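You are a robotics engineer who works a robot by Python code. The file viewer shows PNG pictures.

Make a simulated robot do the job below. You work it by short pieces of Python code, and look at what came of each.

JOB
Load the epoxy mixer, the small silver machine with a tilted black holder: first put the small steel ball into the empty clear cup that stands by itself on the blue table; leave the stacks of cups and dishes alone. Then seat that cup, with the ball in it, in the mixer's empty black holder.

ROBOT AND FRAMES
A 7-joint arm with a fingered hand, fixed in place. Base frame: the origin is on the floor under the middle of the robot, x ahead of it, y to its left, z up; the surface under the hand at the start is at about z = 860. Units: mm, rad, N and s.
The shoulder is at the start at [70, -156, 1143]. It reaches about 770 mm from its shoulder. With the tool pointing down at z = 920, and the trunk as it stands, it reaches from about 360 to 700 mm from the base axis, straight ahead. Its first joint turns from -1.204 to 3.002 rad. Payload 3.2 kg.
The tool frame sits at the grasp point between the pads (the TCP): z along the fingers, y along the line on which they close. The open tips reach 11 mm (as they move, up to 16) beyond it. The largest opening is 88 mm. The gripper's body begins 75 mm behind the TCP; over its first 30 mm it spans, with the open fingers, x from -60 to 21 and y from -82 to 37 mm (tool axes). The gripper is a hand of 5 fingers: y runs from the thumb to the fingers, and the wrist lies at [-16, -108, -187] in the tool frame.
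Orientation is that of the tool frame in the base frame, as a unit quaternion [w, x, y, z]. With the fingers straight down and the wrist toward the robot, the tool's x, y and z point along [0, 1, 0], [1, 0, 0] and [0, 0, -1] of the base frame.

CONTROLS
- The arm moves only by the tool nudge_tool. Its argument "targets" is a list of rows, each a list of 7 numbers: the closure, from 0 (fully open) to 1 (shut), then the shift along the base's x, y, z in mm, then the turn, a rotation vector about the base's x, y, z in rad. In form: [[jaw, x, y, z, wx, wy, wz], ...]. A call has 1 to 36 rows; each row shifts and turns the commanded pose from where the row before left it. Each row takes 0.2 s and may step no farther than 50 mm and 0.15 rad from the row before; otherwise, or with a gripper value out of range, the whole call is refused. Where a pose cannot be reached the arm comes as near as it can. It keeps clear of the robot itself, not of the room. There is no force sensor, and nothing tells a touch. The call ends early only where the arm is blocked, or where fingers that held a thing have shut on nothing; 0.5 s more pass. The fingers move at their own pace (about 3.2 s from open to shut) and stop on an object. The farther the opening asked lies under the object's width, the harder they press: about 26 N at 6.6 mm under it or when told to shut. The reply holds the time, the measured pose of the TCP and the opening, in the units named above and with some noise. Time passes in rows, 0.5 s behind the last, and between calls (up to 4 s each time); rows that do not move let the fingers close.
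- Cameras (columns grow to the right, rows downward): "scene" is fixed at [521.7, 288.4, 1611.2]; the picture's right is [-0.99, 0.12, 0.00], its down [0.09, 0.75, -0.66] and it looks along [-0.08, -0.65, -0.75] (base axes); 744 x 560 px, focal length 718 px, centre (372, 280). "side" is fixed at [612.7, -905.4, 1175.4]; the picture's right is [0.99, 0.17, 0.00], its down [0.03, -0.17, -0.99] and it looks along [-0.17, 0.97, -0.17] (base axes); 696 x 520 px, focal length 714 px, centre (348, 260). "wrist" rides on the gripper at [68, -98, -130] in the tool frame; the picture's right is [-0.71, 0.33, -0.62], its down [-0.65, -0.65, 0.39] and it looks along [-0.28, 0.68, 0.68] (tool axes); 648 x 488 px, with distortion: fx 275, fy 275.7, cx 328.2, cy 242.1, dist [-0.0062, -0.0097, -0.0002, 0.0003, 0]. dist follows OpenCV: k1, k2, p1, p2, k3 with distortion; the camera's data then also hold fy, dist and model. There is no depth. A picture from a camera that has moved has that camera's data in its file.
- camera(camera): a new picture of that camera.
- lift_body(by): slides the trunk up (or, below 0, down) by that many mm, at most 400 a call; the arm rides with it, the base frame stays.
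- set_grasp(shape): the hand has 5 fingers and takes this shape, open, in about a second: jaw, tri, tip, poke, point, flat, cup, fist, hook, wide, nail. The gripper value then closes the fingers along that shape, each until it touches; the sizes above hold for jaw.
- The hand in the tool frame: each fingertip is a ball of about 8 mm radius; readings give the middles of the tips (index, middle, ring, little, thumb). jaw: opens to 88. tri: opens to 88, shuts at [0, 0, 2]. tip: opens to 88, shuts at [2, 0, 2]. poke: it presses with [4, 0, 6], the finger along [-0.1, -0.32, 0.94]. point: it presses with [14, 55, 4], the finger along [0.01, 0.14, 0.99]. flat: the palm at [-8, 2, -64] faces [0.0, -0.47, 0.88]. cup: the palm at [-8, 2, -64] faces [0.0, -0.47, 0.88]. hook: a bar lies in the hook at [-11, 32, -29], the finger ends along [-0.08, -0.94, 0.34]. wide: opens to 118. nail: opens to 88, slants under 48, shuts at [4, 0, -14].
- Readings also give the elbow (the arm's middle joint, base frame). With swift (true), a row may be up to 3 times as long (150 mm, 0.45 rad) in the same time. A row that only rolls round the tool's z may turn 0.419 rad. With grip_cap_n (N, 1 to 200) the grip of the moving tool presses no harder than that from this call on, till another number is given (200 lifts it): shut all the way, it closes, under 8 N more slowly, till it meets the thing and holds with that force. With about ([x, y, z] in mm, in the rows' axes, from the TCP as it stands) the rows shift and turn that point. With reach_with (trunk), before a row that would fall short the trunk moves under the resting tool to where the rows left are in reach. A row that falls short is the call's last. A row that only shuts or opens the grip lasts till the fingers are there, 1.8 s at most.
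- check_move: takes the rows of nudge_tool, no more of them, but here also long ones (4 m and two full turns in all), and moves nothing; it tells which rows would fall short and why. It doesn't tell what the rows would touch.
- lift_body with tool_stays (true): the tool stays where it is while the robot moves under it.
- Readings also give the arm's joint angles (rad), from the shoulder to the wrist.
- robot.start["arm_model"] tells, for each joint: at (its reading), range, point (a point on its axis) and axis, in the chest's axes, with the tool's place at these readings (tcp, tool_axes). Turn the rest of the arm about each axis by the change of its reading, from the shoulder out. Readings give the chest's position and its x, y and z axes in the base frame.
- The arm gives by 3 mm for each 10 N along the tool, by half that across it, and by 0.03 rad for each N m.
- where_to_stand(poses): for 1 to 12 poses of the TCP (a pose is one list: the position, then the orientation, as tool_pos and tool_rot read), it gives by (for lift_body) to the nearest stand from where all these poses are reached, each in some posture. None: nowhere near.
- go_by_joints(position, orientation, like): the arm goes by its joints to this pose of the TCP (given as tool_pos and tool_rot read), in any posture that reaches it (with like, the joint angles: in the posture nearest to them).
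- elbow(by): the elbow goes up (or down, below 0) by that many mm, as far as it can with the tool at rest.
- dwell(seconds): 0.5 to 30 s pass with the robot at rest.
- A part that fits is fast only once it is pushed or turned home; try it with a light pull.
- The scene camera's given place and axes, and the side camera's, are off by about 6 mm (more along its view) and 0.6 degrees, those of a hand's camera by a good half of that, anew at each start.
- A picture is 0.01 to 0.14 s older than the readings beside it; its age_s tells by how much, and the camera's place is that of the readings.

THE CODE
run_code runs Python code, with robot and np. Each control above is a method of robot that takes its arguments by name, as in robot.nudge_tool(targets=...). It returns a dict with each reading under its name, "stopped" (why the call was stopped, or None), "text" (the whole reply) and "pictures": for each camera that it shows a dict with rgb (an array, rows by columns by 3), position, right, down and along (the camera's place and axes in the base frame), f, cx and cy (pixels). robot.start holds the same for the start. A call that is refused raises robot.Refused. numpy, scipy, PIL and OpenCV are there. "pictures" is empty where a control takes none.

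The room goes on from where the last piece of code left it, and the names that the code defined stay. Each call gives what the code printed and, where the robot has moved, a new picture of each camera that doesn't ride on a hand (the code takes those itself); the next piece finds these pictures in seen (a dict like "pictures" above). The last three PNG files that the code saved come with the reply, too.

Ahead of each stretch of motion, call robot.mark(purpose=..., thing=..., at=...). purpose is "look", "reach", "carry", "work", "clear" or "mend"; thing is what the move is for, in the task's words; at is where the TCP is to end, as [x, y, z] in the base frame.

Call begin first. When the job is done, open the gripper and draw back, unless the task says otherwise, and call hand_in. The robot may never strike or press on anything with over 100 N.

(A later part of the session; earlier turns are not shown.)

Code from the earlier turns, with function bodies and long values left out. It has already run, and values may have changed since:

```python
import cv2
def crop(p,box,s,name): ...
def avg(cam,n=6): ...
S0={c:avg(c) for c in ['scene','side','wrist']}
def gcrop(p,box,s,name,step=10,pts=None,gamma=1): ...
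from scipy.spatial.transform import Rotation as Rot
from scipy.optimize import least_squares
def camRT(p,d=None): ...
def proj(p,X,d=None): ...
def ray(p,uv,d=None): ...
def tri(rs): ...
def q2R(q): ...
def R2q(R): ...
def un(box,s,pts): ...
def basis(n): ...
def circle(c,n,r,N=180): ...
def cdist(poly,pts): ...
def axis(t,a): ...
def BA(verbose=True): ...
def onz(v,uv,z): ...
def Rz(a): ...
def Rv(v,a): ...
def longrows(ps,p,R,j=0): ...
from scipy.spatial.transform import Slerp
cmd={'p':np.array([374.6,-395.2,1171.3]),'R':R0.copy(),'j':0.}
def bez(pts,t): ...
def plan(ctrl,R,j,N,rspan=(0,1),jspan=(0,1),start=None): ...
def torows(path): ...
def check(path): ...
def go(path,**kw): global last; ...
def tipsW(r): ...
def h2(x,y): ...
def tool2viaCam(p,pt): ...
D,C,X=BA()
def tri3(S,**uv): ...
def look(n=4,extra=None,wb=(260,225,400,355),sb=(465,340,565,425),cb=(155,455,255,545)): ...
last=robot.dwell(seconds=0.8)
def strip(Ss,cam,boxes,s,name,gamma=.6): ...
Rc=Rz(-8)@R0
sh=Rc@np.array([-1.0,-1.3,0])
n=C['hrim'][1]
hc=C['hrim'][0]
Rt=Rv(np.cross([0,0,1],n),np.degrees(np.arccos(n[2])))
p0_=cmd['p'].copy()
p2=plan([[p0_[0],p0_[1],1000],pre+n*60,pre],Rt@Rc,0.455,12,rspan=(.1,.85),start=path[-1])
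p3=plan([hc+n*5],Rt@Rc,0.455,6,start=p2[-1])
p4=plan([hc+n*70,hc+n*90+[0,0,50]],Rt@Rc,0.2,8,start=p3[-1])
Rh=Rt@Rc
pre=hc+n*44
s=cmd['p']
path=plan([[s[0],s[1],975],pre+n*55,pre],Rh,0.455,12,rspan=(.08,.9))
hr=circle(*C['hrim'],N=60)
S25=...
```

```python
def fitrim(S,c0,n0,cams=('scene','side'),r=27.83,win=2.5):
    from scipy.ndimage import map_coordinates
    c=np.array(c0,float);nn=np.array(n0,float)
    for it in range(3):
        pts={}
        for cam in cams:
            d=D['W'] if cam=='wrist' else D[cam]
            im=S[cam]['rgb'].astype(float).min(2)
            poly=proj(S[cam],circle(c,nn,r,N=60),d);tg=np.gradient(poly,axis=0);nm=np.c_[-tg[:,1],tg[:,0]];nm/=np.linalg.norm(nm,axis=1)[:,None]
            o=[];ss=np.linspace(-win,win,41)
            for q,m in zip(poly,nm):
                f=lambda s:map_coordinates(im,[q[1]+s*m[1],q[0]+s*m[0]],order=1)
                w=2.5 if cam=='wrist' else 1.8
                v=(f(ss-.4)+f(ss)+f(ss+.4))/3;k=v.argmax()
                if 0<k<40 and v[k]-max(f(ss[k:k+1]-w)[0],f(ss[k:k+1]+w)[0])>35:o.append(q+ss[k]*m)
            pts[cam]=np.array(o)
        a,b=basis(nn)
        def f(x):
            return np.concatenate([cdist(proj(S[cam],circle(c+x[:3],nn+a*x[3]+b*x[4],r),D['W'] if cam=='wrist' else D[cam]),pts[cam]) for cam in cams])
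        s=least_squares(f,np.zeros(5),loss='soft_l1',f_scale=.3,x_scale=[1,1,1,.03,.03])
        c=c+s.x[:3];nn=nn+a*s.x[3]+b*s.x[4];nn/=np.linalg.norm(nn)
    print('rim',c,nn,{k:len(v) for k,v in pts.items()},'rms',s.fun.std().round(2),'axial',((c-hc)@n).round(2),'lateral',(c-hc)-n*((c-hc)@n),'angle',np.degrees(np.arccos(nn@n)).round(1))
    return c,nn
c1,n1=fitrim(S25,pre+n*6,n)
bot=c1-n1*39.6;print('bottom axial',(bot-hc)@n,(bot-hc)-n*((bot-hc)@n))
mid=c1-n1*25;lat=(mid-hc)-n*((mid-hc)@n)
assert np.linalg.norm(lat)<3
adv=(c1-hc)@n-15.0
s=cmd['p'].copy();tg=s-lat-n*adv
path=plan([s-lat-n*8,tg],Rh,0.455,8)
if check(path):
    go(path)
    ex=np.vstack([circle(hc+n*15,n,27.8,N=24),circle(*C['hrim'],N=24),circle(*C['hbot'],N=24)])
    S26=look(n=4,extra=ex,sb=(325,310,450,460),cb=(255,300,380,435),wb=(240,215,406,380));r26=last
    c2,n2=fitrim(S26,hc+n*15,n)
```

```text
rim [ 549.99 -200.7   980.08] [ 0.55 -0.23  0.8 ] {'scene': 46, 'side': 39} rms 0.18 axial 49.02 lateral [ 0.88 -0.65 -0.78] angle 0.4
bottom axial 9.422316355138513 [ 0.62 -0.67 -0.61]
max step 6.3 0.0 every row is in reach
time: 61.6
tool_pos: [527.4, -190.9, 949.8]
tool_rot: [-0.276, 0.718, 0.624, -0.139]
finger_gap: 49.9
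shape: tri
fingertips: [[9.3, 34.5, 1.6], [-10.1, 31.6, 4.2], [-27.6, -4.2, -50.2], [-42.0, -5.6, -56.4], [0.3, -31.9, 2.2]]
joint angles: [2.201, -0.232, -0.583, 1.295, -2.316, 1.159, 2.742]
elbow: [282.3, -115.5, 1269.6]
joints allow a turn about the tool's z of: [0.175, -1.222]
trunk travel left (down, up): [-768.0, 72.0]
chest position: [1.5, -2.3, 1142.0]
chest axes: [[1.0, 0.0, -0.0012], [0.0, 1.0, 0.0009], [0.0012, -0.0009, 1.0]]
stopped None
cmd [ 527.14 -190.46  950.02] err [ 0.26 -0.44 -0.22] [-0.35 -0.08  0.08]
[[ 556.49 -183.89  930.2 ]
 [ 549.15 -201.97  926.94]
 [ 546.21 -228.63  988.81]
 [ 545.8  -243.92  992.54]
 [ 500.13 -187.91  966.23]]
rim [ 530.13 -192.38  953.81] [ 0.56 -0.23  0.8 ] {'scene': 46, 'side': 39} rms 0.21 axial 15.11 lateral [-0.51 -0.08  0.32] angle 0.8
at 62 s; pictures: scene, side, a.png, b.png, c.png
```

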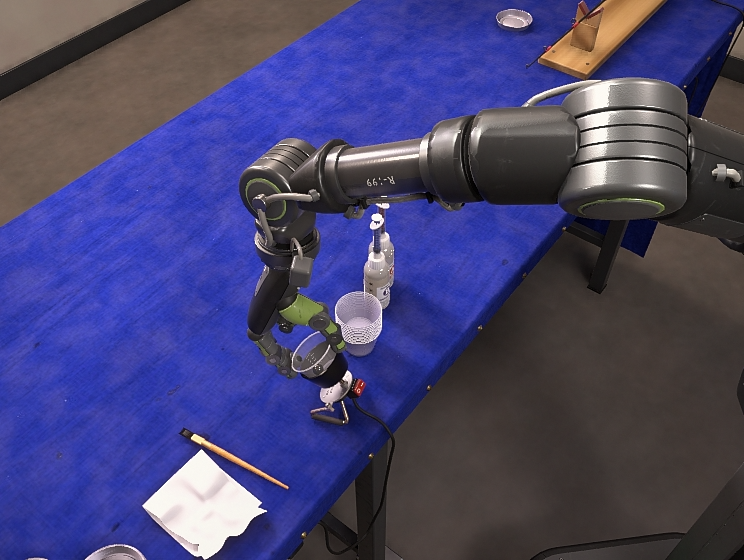

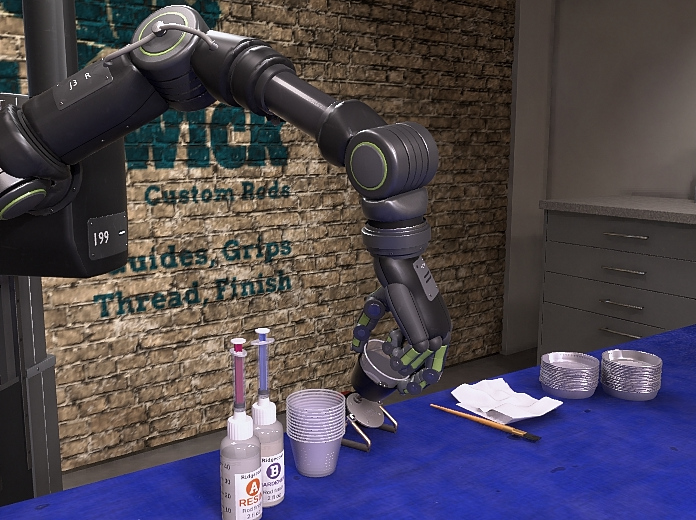

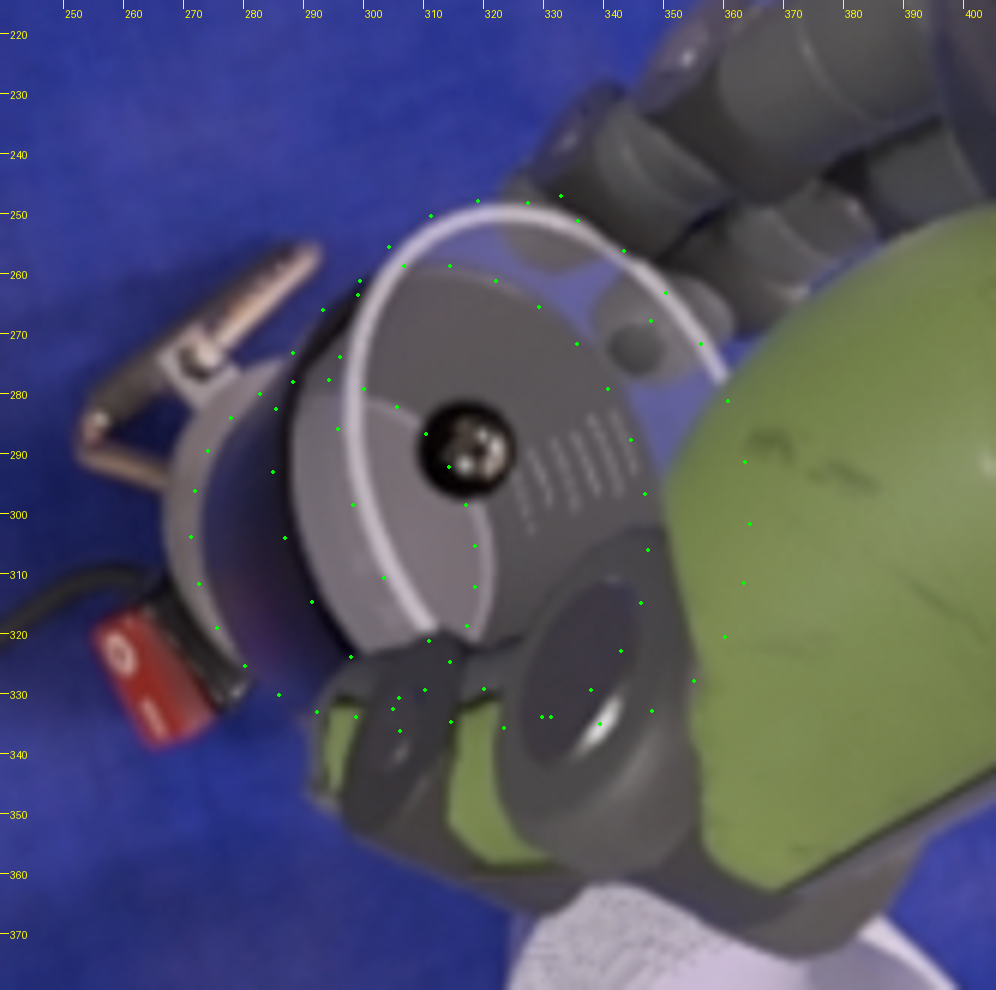

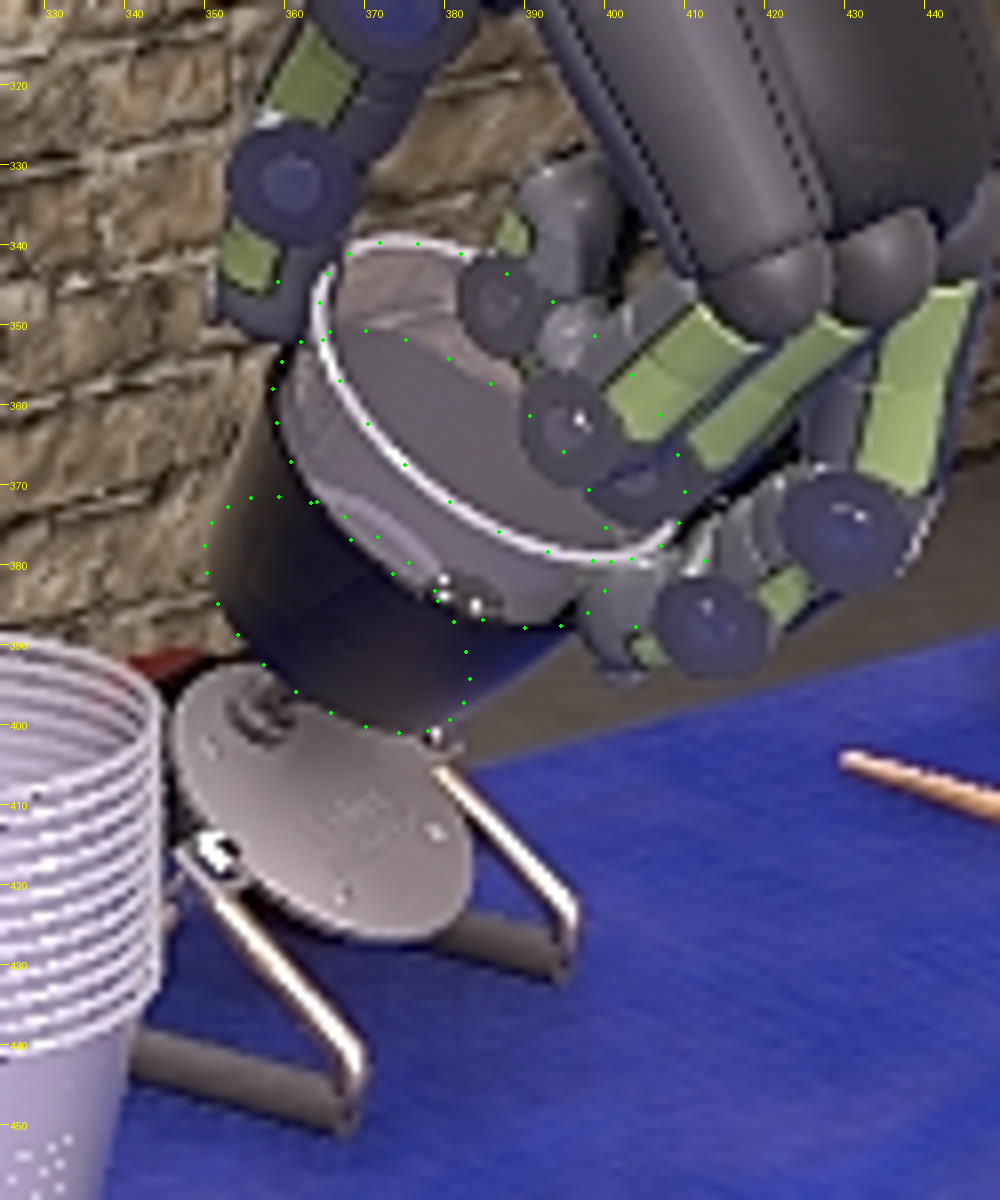

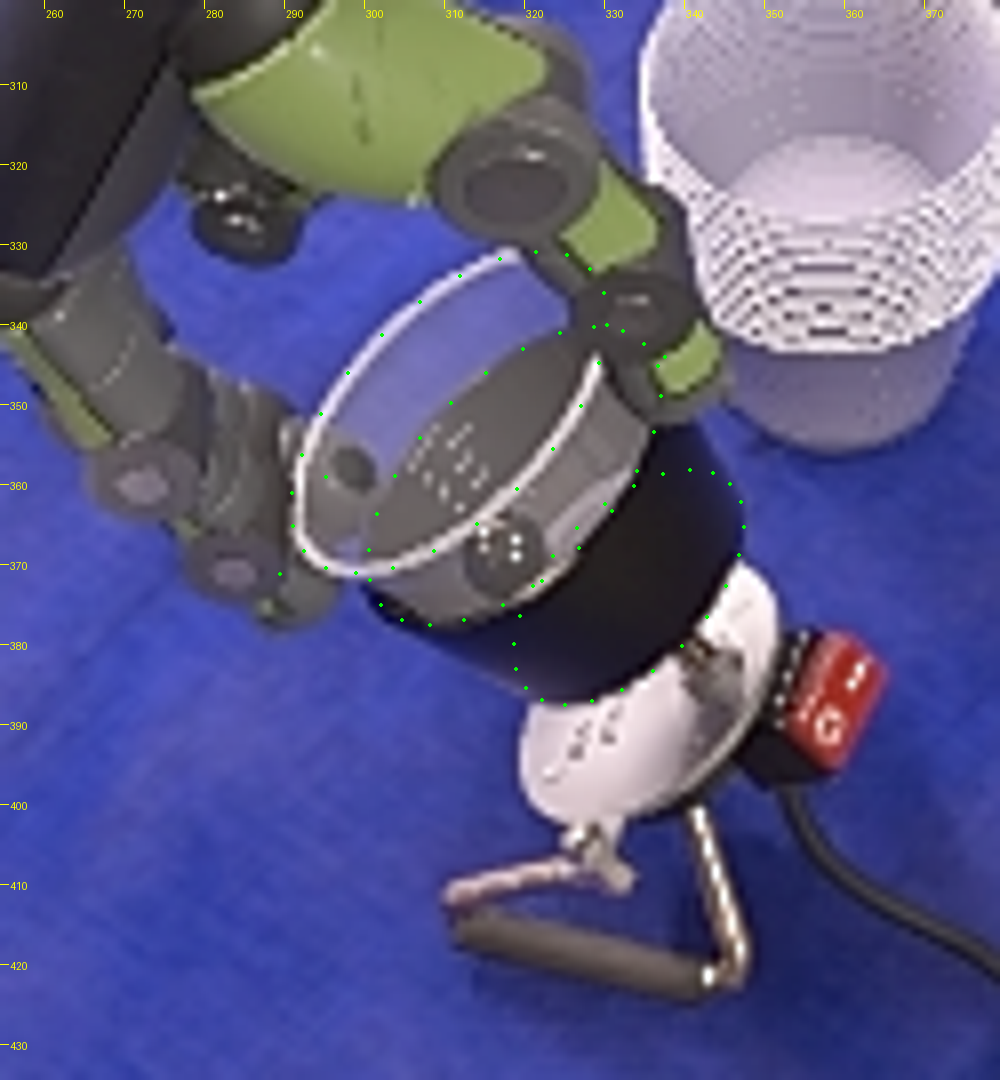

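```python
robot.mark(purpose='work',thing="clear cup in the mixer's black holder",at=(cmd['p']-n*2).round(1).tolist())
s=cmd['p'].copy();lat=(c2-hc)-n*((c2-hc)@n)
path=[dict(p=s-lat*.5-n*a,R=Rh,j=0.455) for a in [1,2]]
go(path)
S27=look(n=4,extra=ex,sb=(325,310,450,460),cb=(255,300,380,435),wb=(240,215,406,380));r27=last
c3,n3=fitrim(S27,hc+n*14,n)
def shift(Sa,Sb,cam,box):
    a=cv2.cvtColor(Sa[cam]['rgb'],cv2.COLOR_RGB2GRAY).astype(np.float32)[box[1]:box[3],box[0]:box[2]]
    b=cv2.cvtColor(Sb[cam]['rgb'],cv2.COLOR_RGB2GRAY).astype(np.float32)[box[1]:box[3],box[0]:box[2]]
    W=np.eye(2,3,dtype=np.float32)
    cc,W=cv2.findTransformECC(a,b,W,cv2.MOTION_TRANSLATION,(3,100,1e-6),None,1);return W[:,2]
print('mixer',shift(S0,S27,'side',(346,392,400,452)),shift(S0,S27,'scene',(316,380,368,412)))
print('hand',shift(S26,S27,'side',(352,290,445,335)),proj(S27['side'],[hc+n*40,hc+n*38],D['side'])[1]-proj(S27['side'],[hc+n*40],D['side'])[0])
print('cup in hand',shift(S26,S27,'wrist',(294,262,308,312)))
```

```text
time: 62.2
tool_pos: [527.0, -191.1, 947.5]
tool_rot: [-0.277, 0.718, 0.623, -0.139]
finger_gap: 49.9
shape: tri
fingertips: [[9.3, 34.5, 1.6], [-10.1, 31.6, 4.2], [-27.6, -4.2, -50.2], [-42.0, -5.6, -56.4], [0.1, -31.0, 0.9]]
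joint angles: [2.201, -0.234, -0.583, 1.299, -2.316, 1.155, 2.74]
elbow: [282.3, -115.5, 1269.6]
joints allow a turn about the tool's z of: [0.175, -1.222]
trunk travel left (down, up): [-768.0, 72.0]
chest position: [1.6, -2.3, 1142.0]
chest axes: [[1.0, 0.0, -0.0012], [0.0, 1.0, 0.0009], [0.0012, -0.0009, 1.0]]
stopped None
cmd [ 526.3  -189.96  948.25] err [ 0.7  -1.14 -0.75] [-0.29  0.02 -0.01]
[[ 556.06 -184.12  927.86]
 [ 548.69 -202.19  924.59]
 [ 545.82 -228.91  986.43]
 [ 545.39 -244.2   990.15]
 [ 501.17 -188.63  964.49]]
rim [ 529.93 -192.12  953.04] [ 0.56 -0.22  0.8 ] {'scene': 45, 'side': 38} rms 0.17 axial 14.31 lateral [-0.28 -0.01  0.19] angle 0.8
mixer [-0.04 -0.01] [ 0. -0.]
hand [-0.43  0.54] [-1.04  1.35]
cup in hand [-0.26 -0.23]
at 62 s; pictures: scene, side, a.png, b.png, c.png
```

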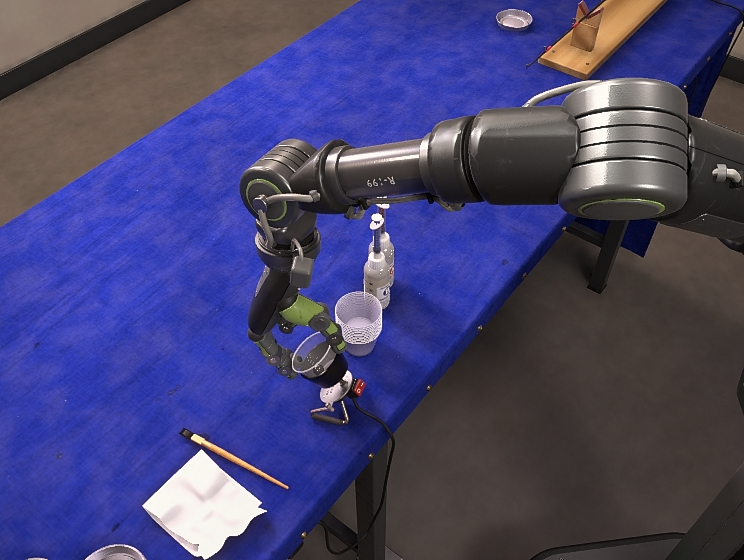

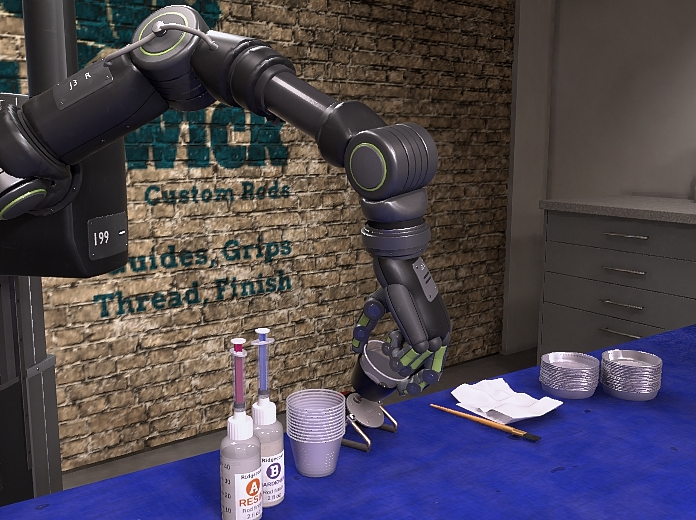

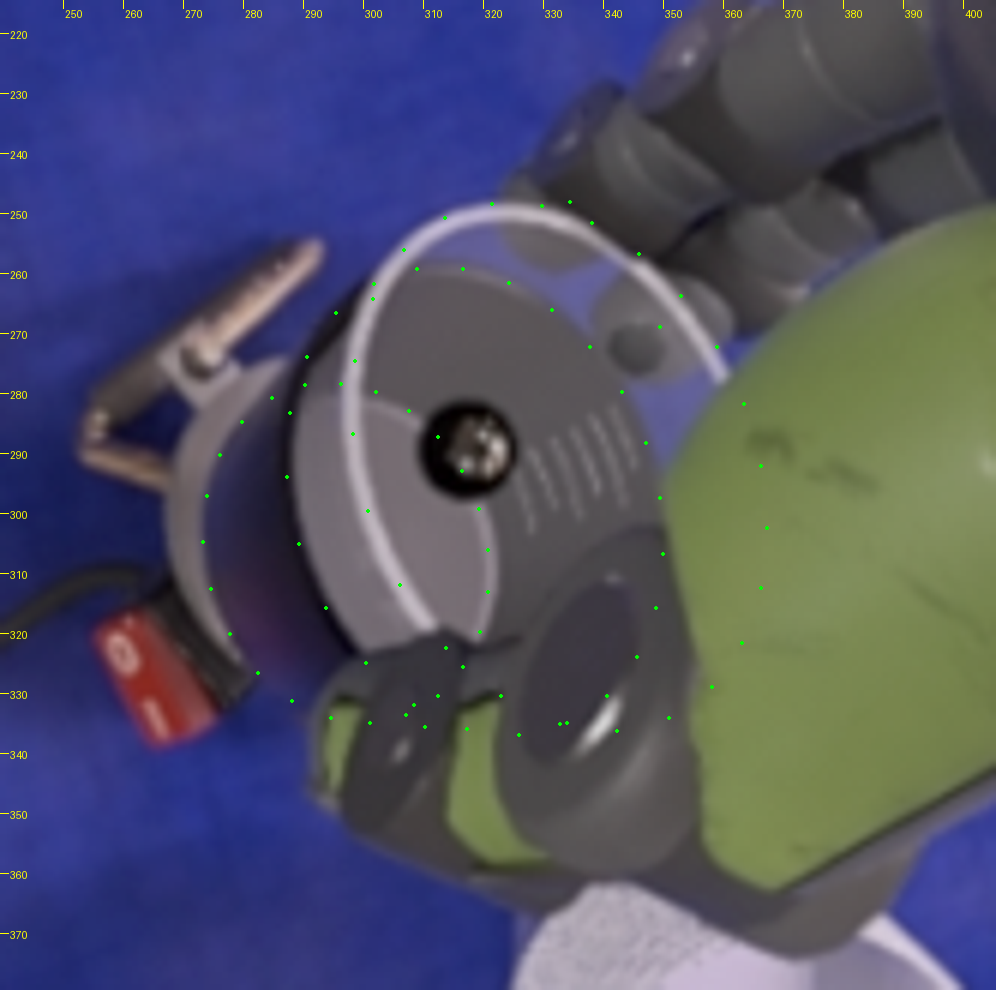

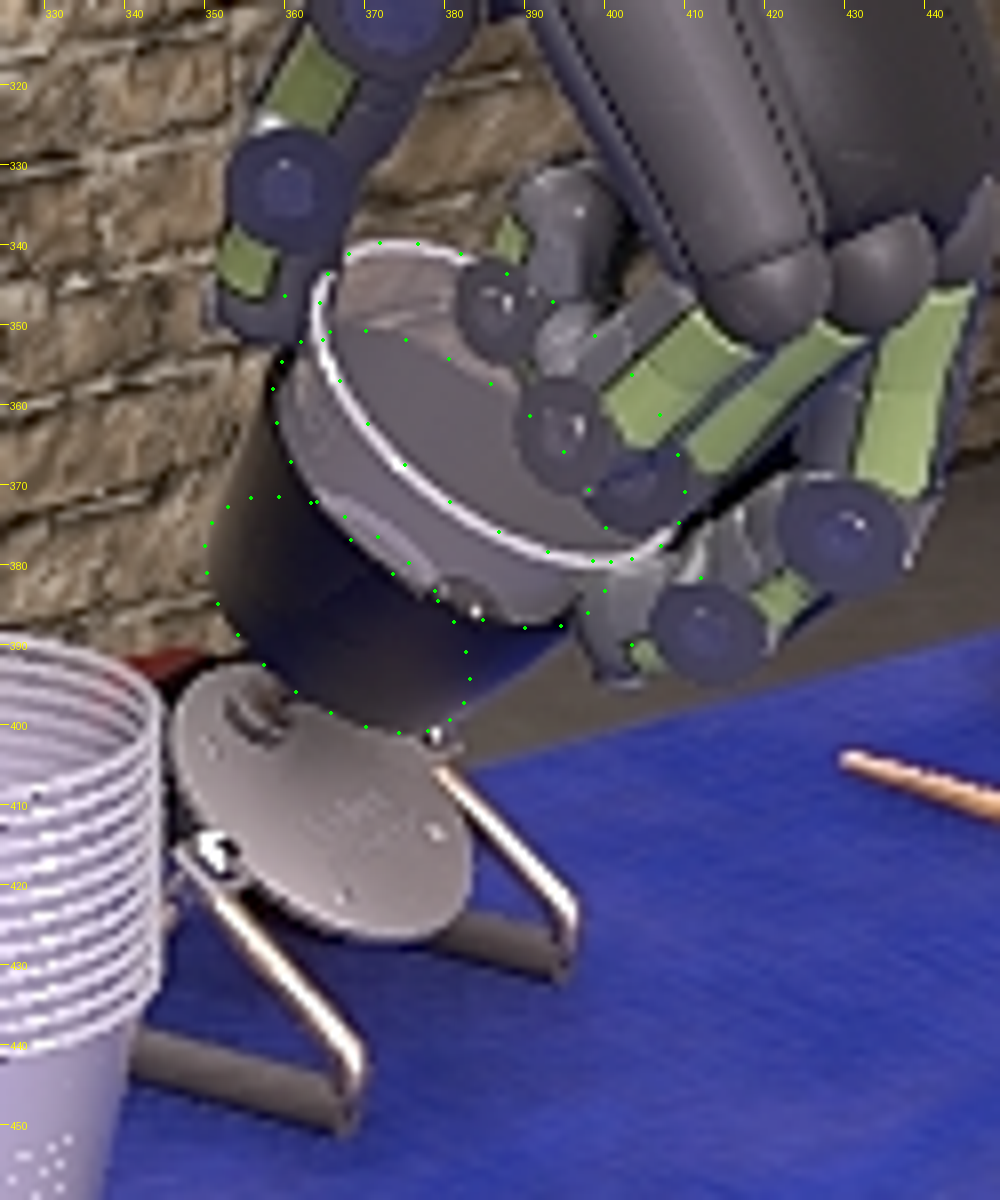

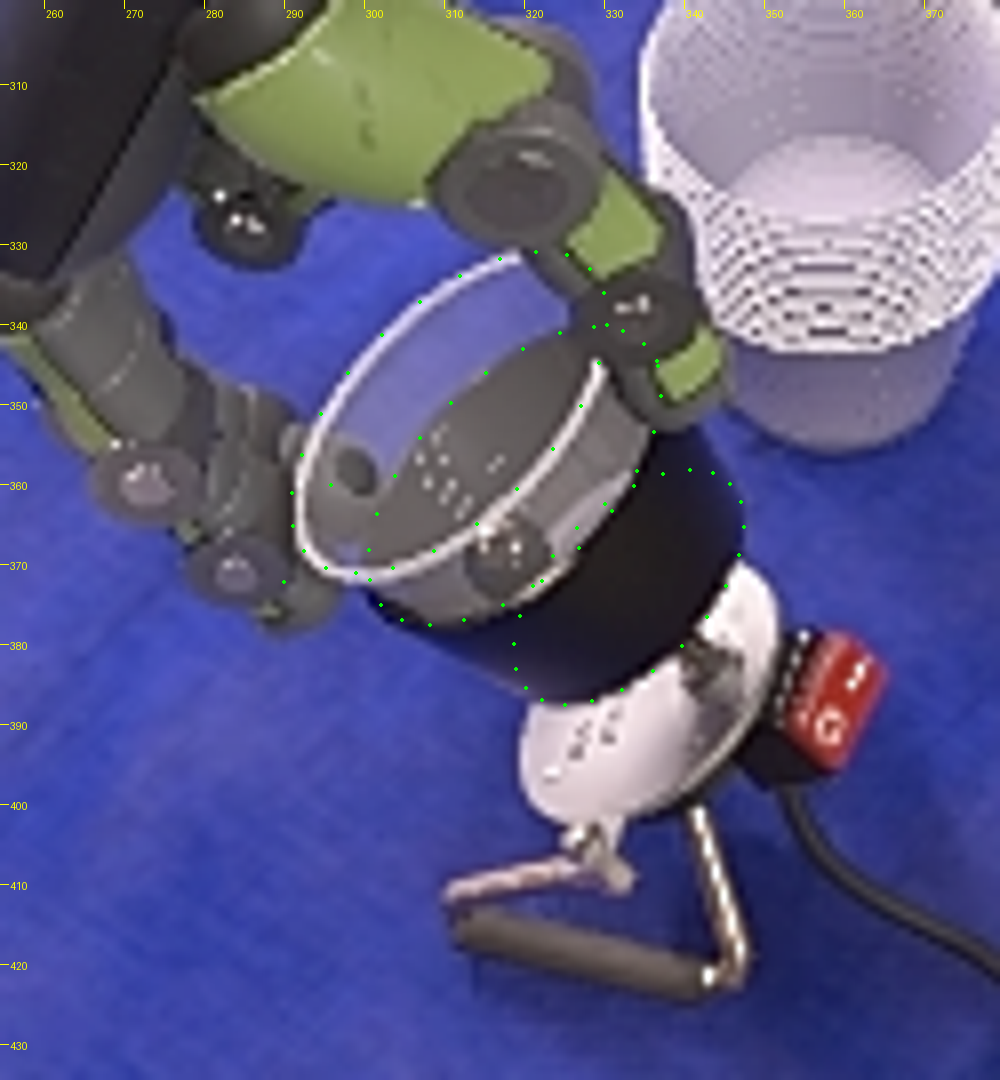

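```python
s=cmd['p'].copy()
path=[dict(p=s-n*a,R=Rh,j=0.455) for a in [0.8,1.5]]
go(path)
S28=look(n=4,extra=ex,sb=(325,310,450,460),cb=(255,300,380,435),wb=(240,215,406,380));r28=last
c4,n4=fitrim(S28,hc+n*14,n)
print('mixer',shift(S0,S28,'side',(346,392,400,452)),shift(S0,S28,'scene',(316,380,368,412)))
print('hand',shift(S27,S28,'side',(352,290,445,335)))
print('cup in hand',shift(S27,S28,'wrist',(294,262,308,312)))
```

```text
time: 62.8
tool_pos: [526.1, -189.8, 948.3]
tool_rot: [-0.277, 0.718, 0.623, -0.139]
finger_gap: 49.9
shape: tri
fingertips: [[9.3, 34.5, 1.6], [-10.0, 31.7, 2.2], [-27.6, -4.2, -50.2], [-42.0, -5.6, -56.4], [0.1, -31.0, 0.9]]
joint angles: [2.201, -0.236, -0.581, 1.302, -2.314, 1.152, 2.738]
elbow: [282.3, -115.5, 1269.6]
joints allow a turn about the tool's z of: [0.175, -1.222]
trunk travel left (down, up): [-768.0, 72.0]
chest position: [1.6, -2.4, 1142.0]
chest axes: [[1.0, 0.0, -0.0012], [0.0, 1.0, 0.001], [0.0012, -0.001, 1.0]]
stopped None
cmd [ 525.49 -189.62  947.04] err [ 0.61 -0.18  1.26] [-0.29  0.02 -0.01]
[[ 555.16 -182.82  928.66]
 [ 548.98 -201.24  926.96]
 [ 544.92 -227.61  987.23]
 [ 544.49 -242.9   990.95]
 [ 500.27 -187.33  965.29]]
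rim [ 529.8  -192.07  952.69] [ 0.55 -0.22  0.8 ] {'scene': 46, 'side': 39} rms 0.25 axial 13.95 lateral [-0.21 -0.04  0.13] angle 0.8
mixer [-0.08 -0.02] [ 0.06 -0.01]
hand [-0.18  0.41]
cup in hand [0.06 0.03]
at 63 s; pictures: scene, side, a.png, b.png, c.png
```

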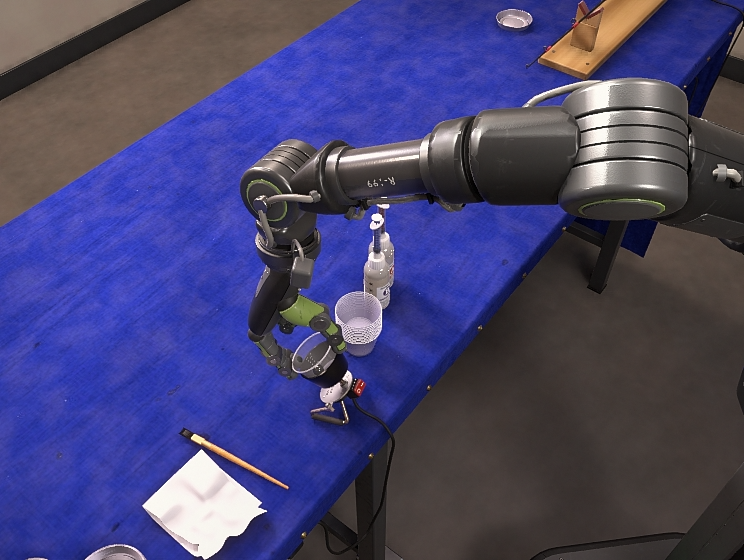

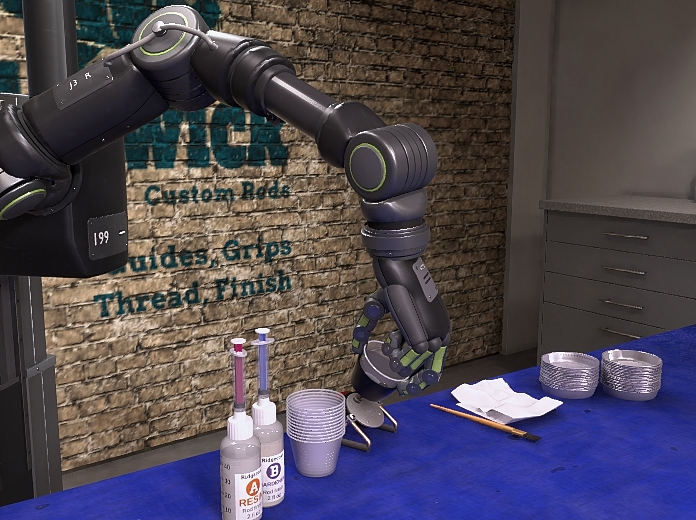

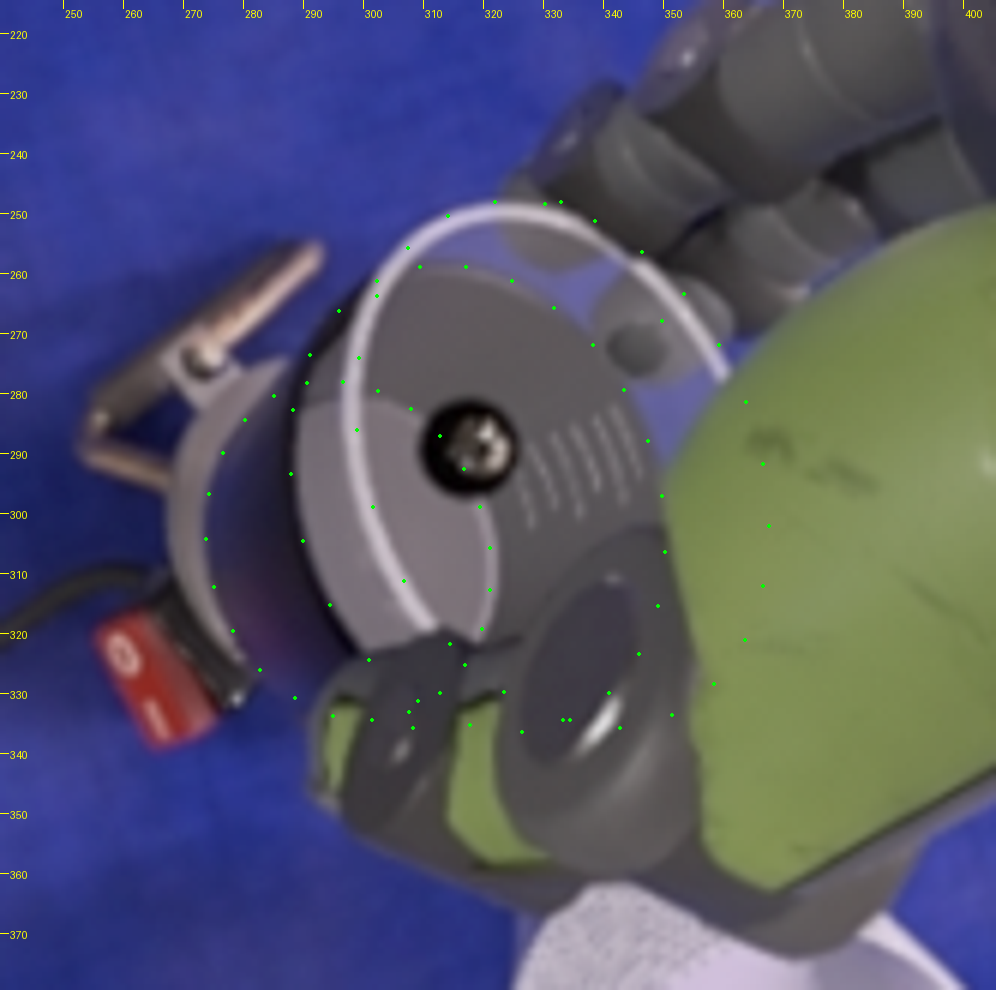

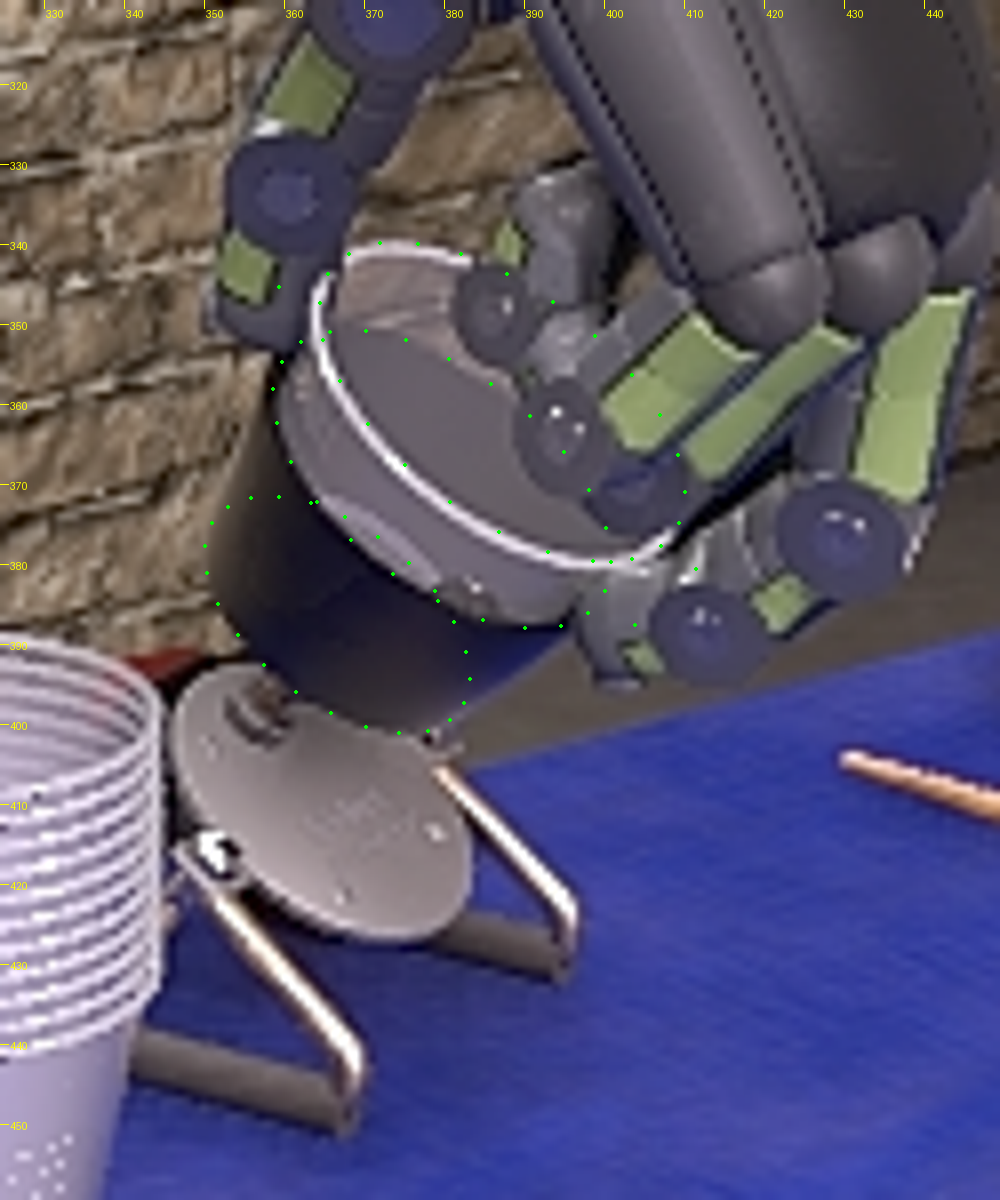

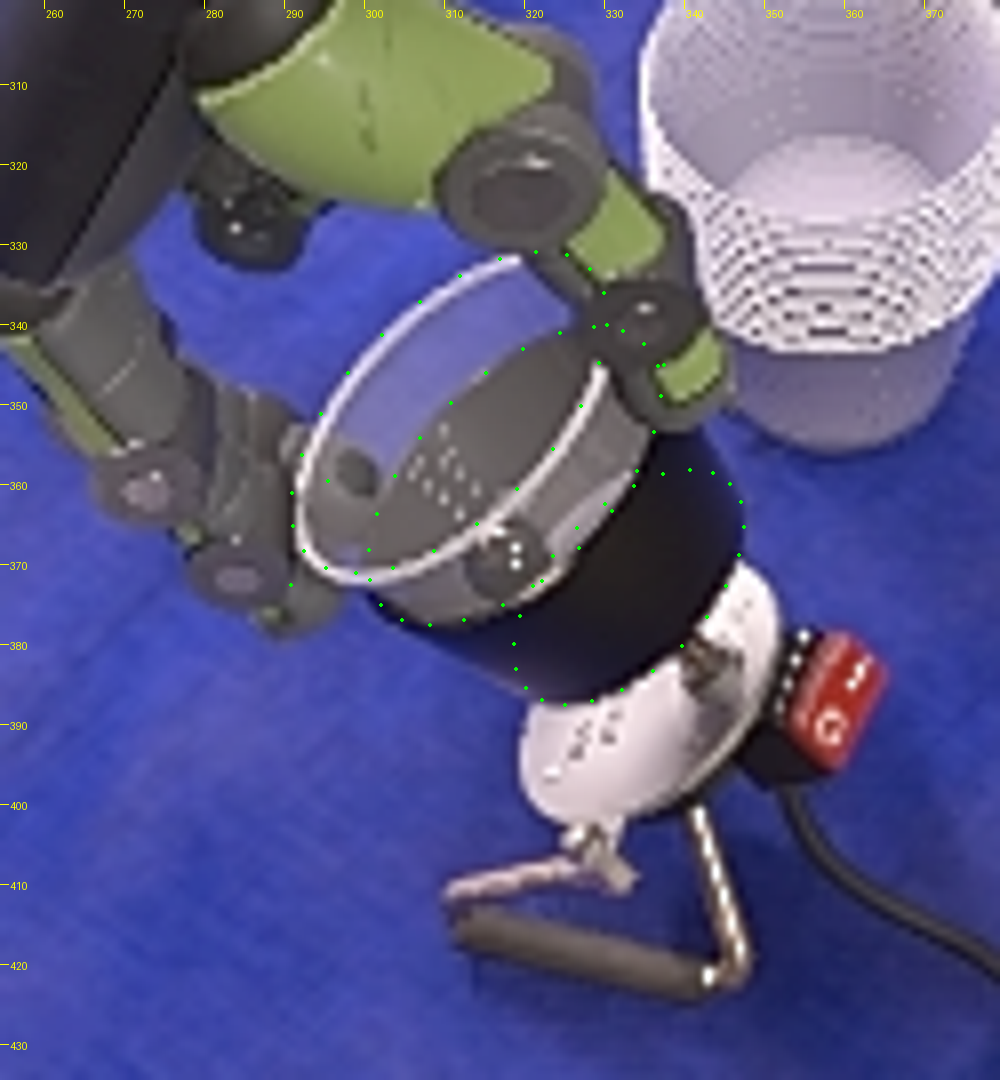

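```python
s=cmd['p'].copy();end=s+n*125+[0,0,15]
robot.mark(purpose='clear',thing="clear cup in the mixer's black holder",at=end.round(1).tolist())
yt=Rh[:,1]
path=[dict(p=s+n*a+yt*b,R=Rh,j=j) for a,b,j in [(0.7,0,.39),(1.5,0,.33),(2.2,.5,.27),(2.5,1.2,.21),(3,2,.15),(4,2.5,.09)]]
path+=plan([s+n*70+yt*2.5,end],Rh,0.,9,jspan=(0,.2),start=path[-1])
if check(path):
    go(path,grip_cap_n=200)
    S29=look(n=4,extra=None,sb=(325,310,450,460),cb=(255,300,380,435),wb=(170,240,336,400));r29=last
    c5,n5=fitrim(S29,hc+n*14,n)
    print('mixer',shift(S0,S29,'side',(346,392,400,452)),shift(S0,S29,'scene',(316,380,368,412)))
    print('stack',shift(S0,S29,'side',(283,385,346,480)),'bottles',shift(S0,S29,'side',(215,322,286,515)),'dishes',shift(S0,S29,'side',(538,346,665,394)),'brush',shift(S0,S29,'scene',(235,455,295,495)))
```

```text
max step 22.2 0.0 would fall short: row 14 (row 14: joint 7 at its end (1 is at the shoulder); short by 8.0 mm and 0.0 rad; the last pose is in reach with the trunk moved by 50.0 mm; with reach_with the robot looks for a place from which the rows are in reach)
at 63 s; pictures: scene, side
```

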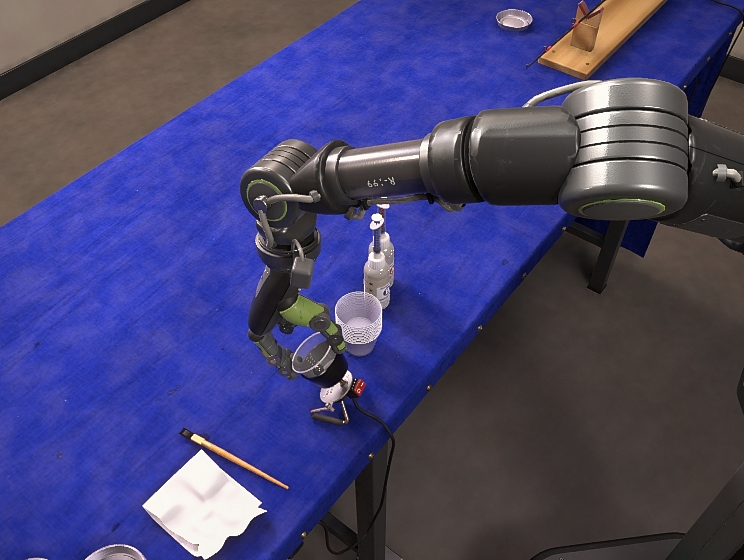

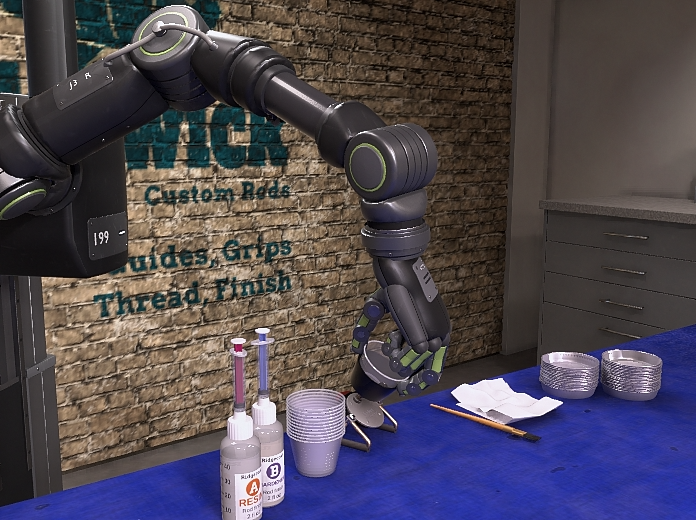

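```python
s=cmd['p'].copy();end=s+n*135+[0,0,20]
robot.mark(purpose='clear',thing="clear cup in the mixer's black holder",at=end.round(1).tolist())
path=[dict(p=s+n*a+yt*b,R=Rh,j=j) for a,b,j in [(0.7,0,.39),(1.5,0,.33),(2.2,.5,.27),(2.5,1.2,.21),(3,2,.15),(4,2.5,.09)]]
Re=Slerp([0,1],Rot.from_matrix([Rh,Rc]))(0.7).as_matrix()
path+=plan([s+n*70+yt*2.5,end],Re,0.,10,jspan=(0,.2),rspan=(.25,1),start=path[-1])
if check(path):
    go(path,grip_cap_n=2)
    S29=look(n=4,extra=None,sb=(325,310,450,460),cb=(255,300,380,435),wb=(110,260,310,460));r29=last
    c5,n5=fitrim(S29,hc+n*14,n)
    print('mixer',shift(S0,S29,'side',(346,392,400,452)),shift(S0,S29,'scene',(316,380,368,412)))
    print('stack',shift(S0,S29,'side',(283,385,346,480)),'bottles',shift(S0,S29,'side',(215,322,286,515)),'dishes',shift(S0,S29,'side',(538,346,665,394)),'brush',shift(S0,S29,'scene',(245,455,295,492)))
```

```text
max step 21.9 0.087 every row is in reach
time: 67.7
tool_pos: [599.3, -221.3, 1074.6]
tool_rot: [-0.087, 0.752, 0.652, -0.041]
finger_gap: 87.9
shape: tri
fingertips: [[9.0, 48.6, -1.6], [-9.0, 50.9, 4.4], [-27.9, -4.2, -46.4], [-41.3, -6.1, -53.7], [0.2, -53.4, 2.3]]
joint angles: [2.403, -0.276, -0.654, 1.257, -2.288, 0.99, 2.707]
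elbow: [252.5, -103.0, 1307.6]
joints allow a turn about the tool's z of: [0.0, -1.047]
trunk travel left (down, up): [-768.0, 72.0]
chest position: [1.4, -2.4, 1142.1]
chest axes: [[1.0, 0.0, -0.0011], [0.0, 1.0, 0.001], [0.0011, -0.001, 1.0]]
stopped None
cmd [ 599.02 -220.48 1075.97] err [ 0.28 -0.82 -1.37] [ 0.23  0.09 -0.16]
[[ 648.21 -219.07 1067.68]
 [ 646.77 -236.7  1060.43]
 [ 599.26 -251.89 1119.47]
 [ 596.72 -265.44 1126.29]
 [ 546.94 -213.74 1082.2 ]]
rim [ 529.98 -191.91  952.42] [ 0.55 -0.23  0.81] {'scene': 61, 'side': 61} rms 0.24 axial 13.79 lateral [ 0.05  0.09 -0.01] angle 0.1
mixer [-0.02  0.05] [ 0.03 -0.01]
stack [ 0. -0.] bottles [-0.01  0.  ] dishes [0.01 0.  ] brush [-0.03 -0.01]
at 68 s; pictures: scene, side, a.png, b.png, c.png
```

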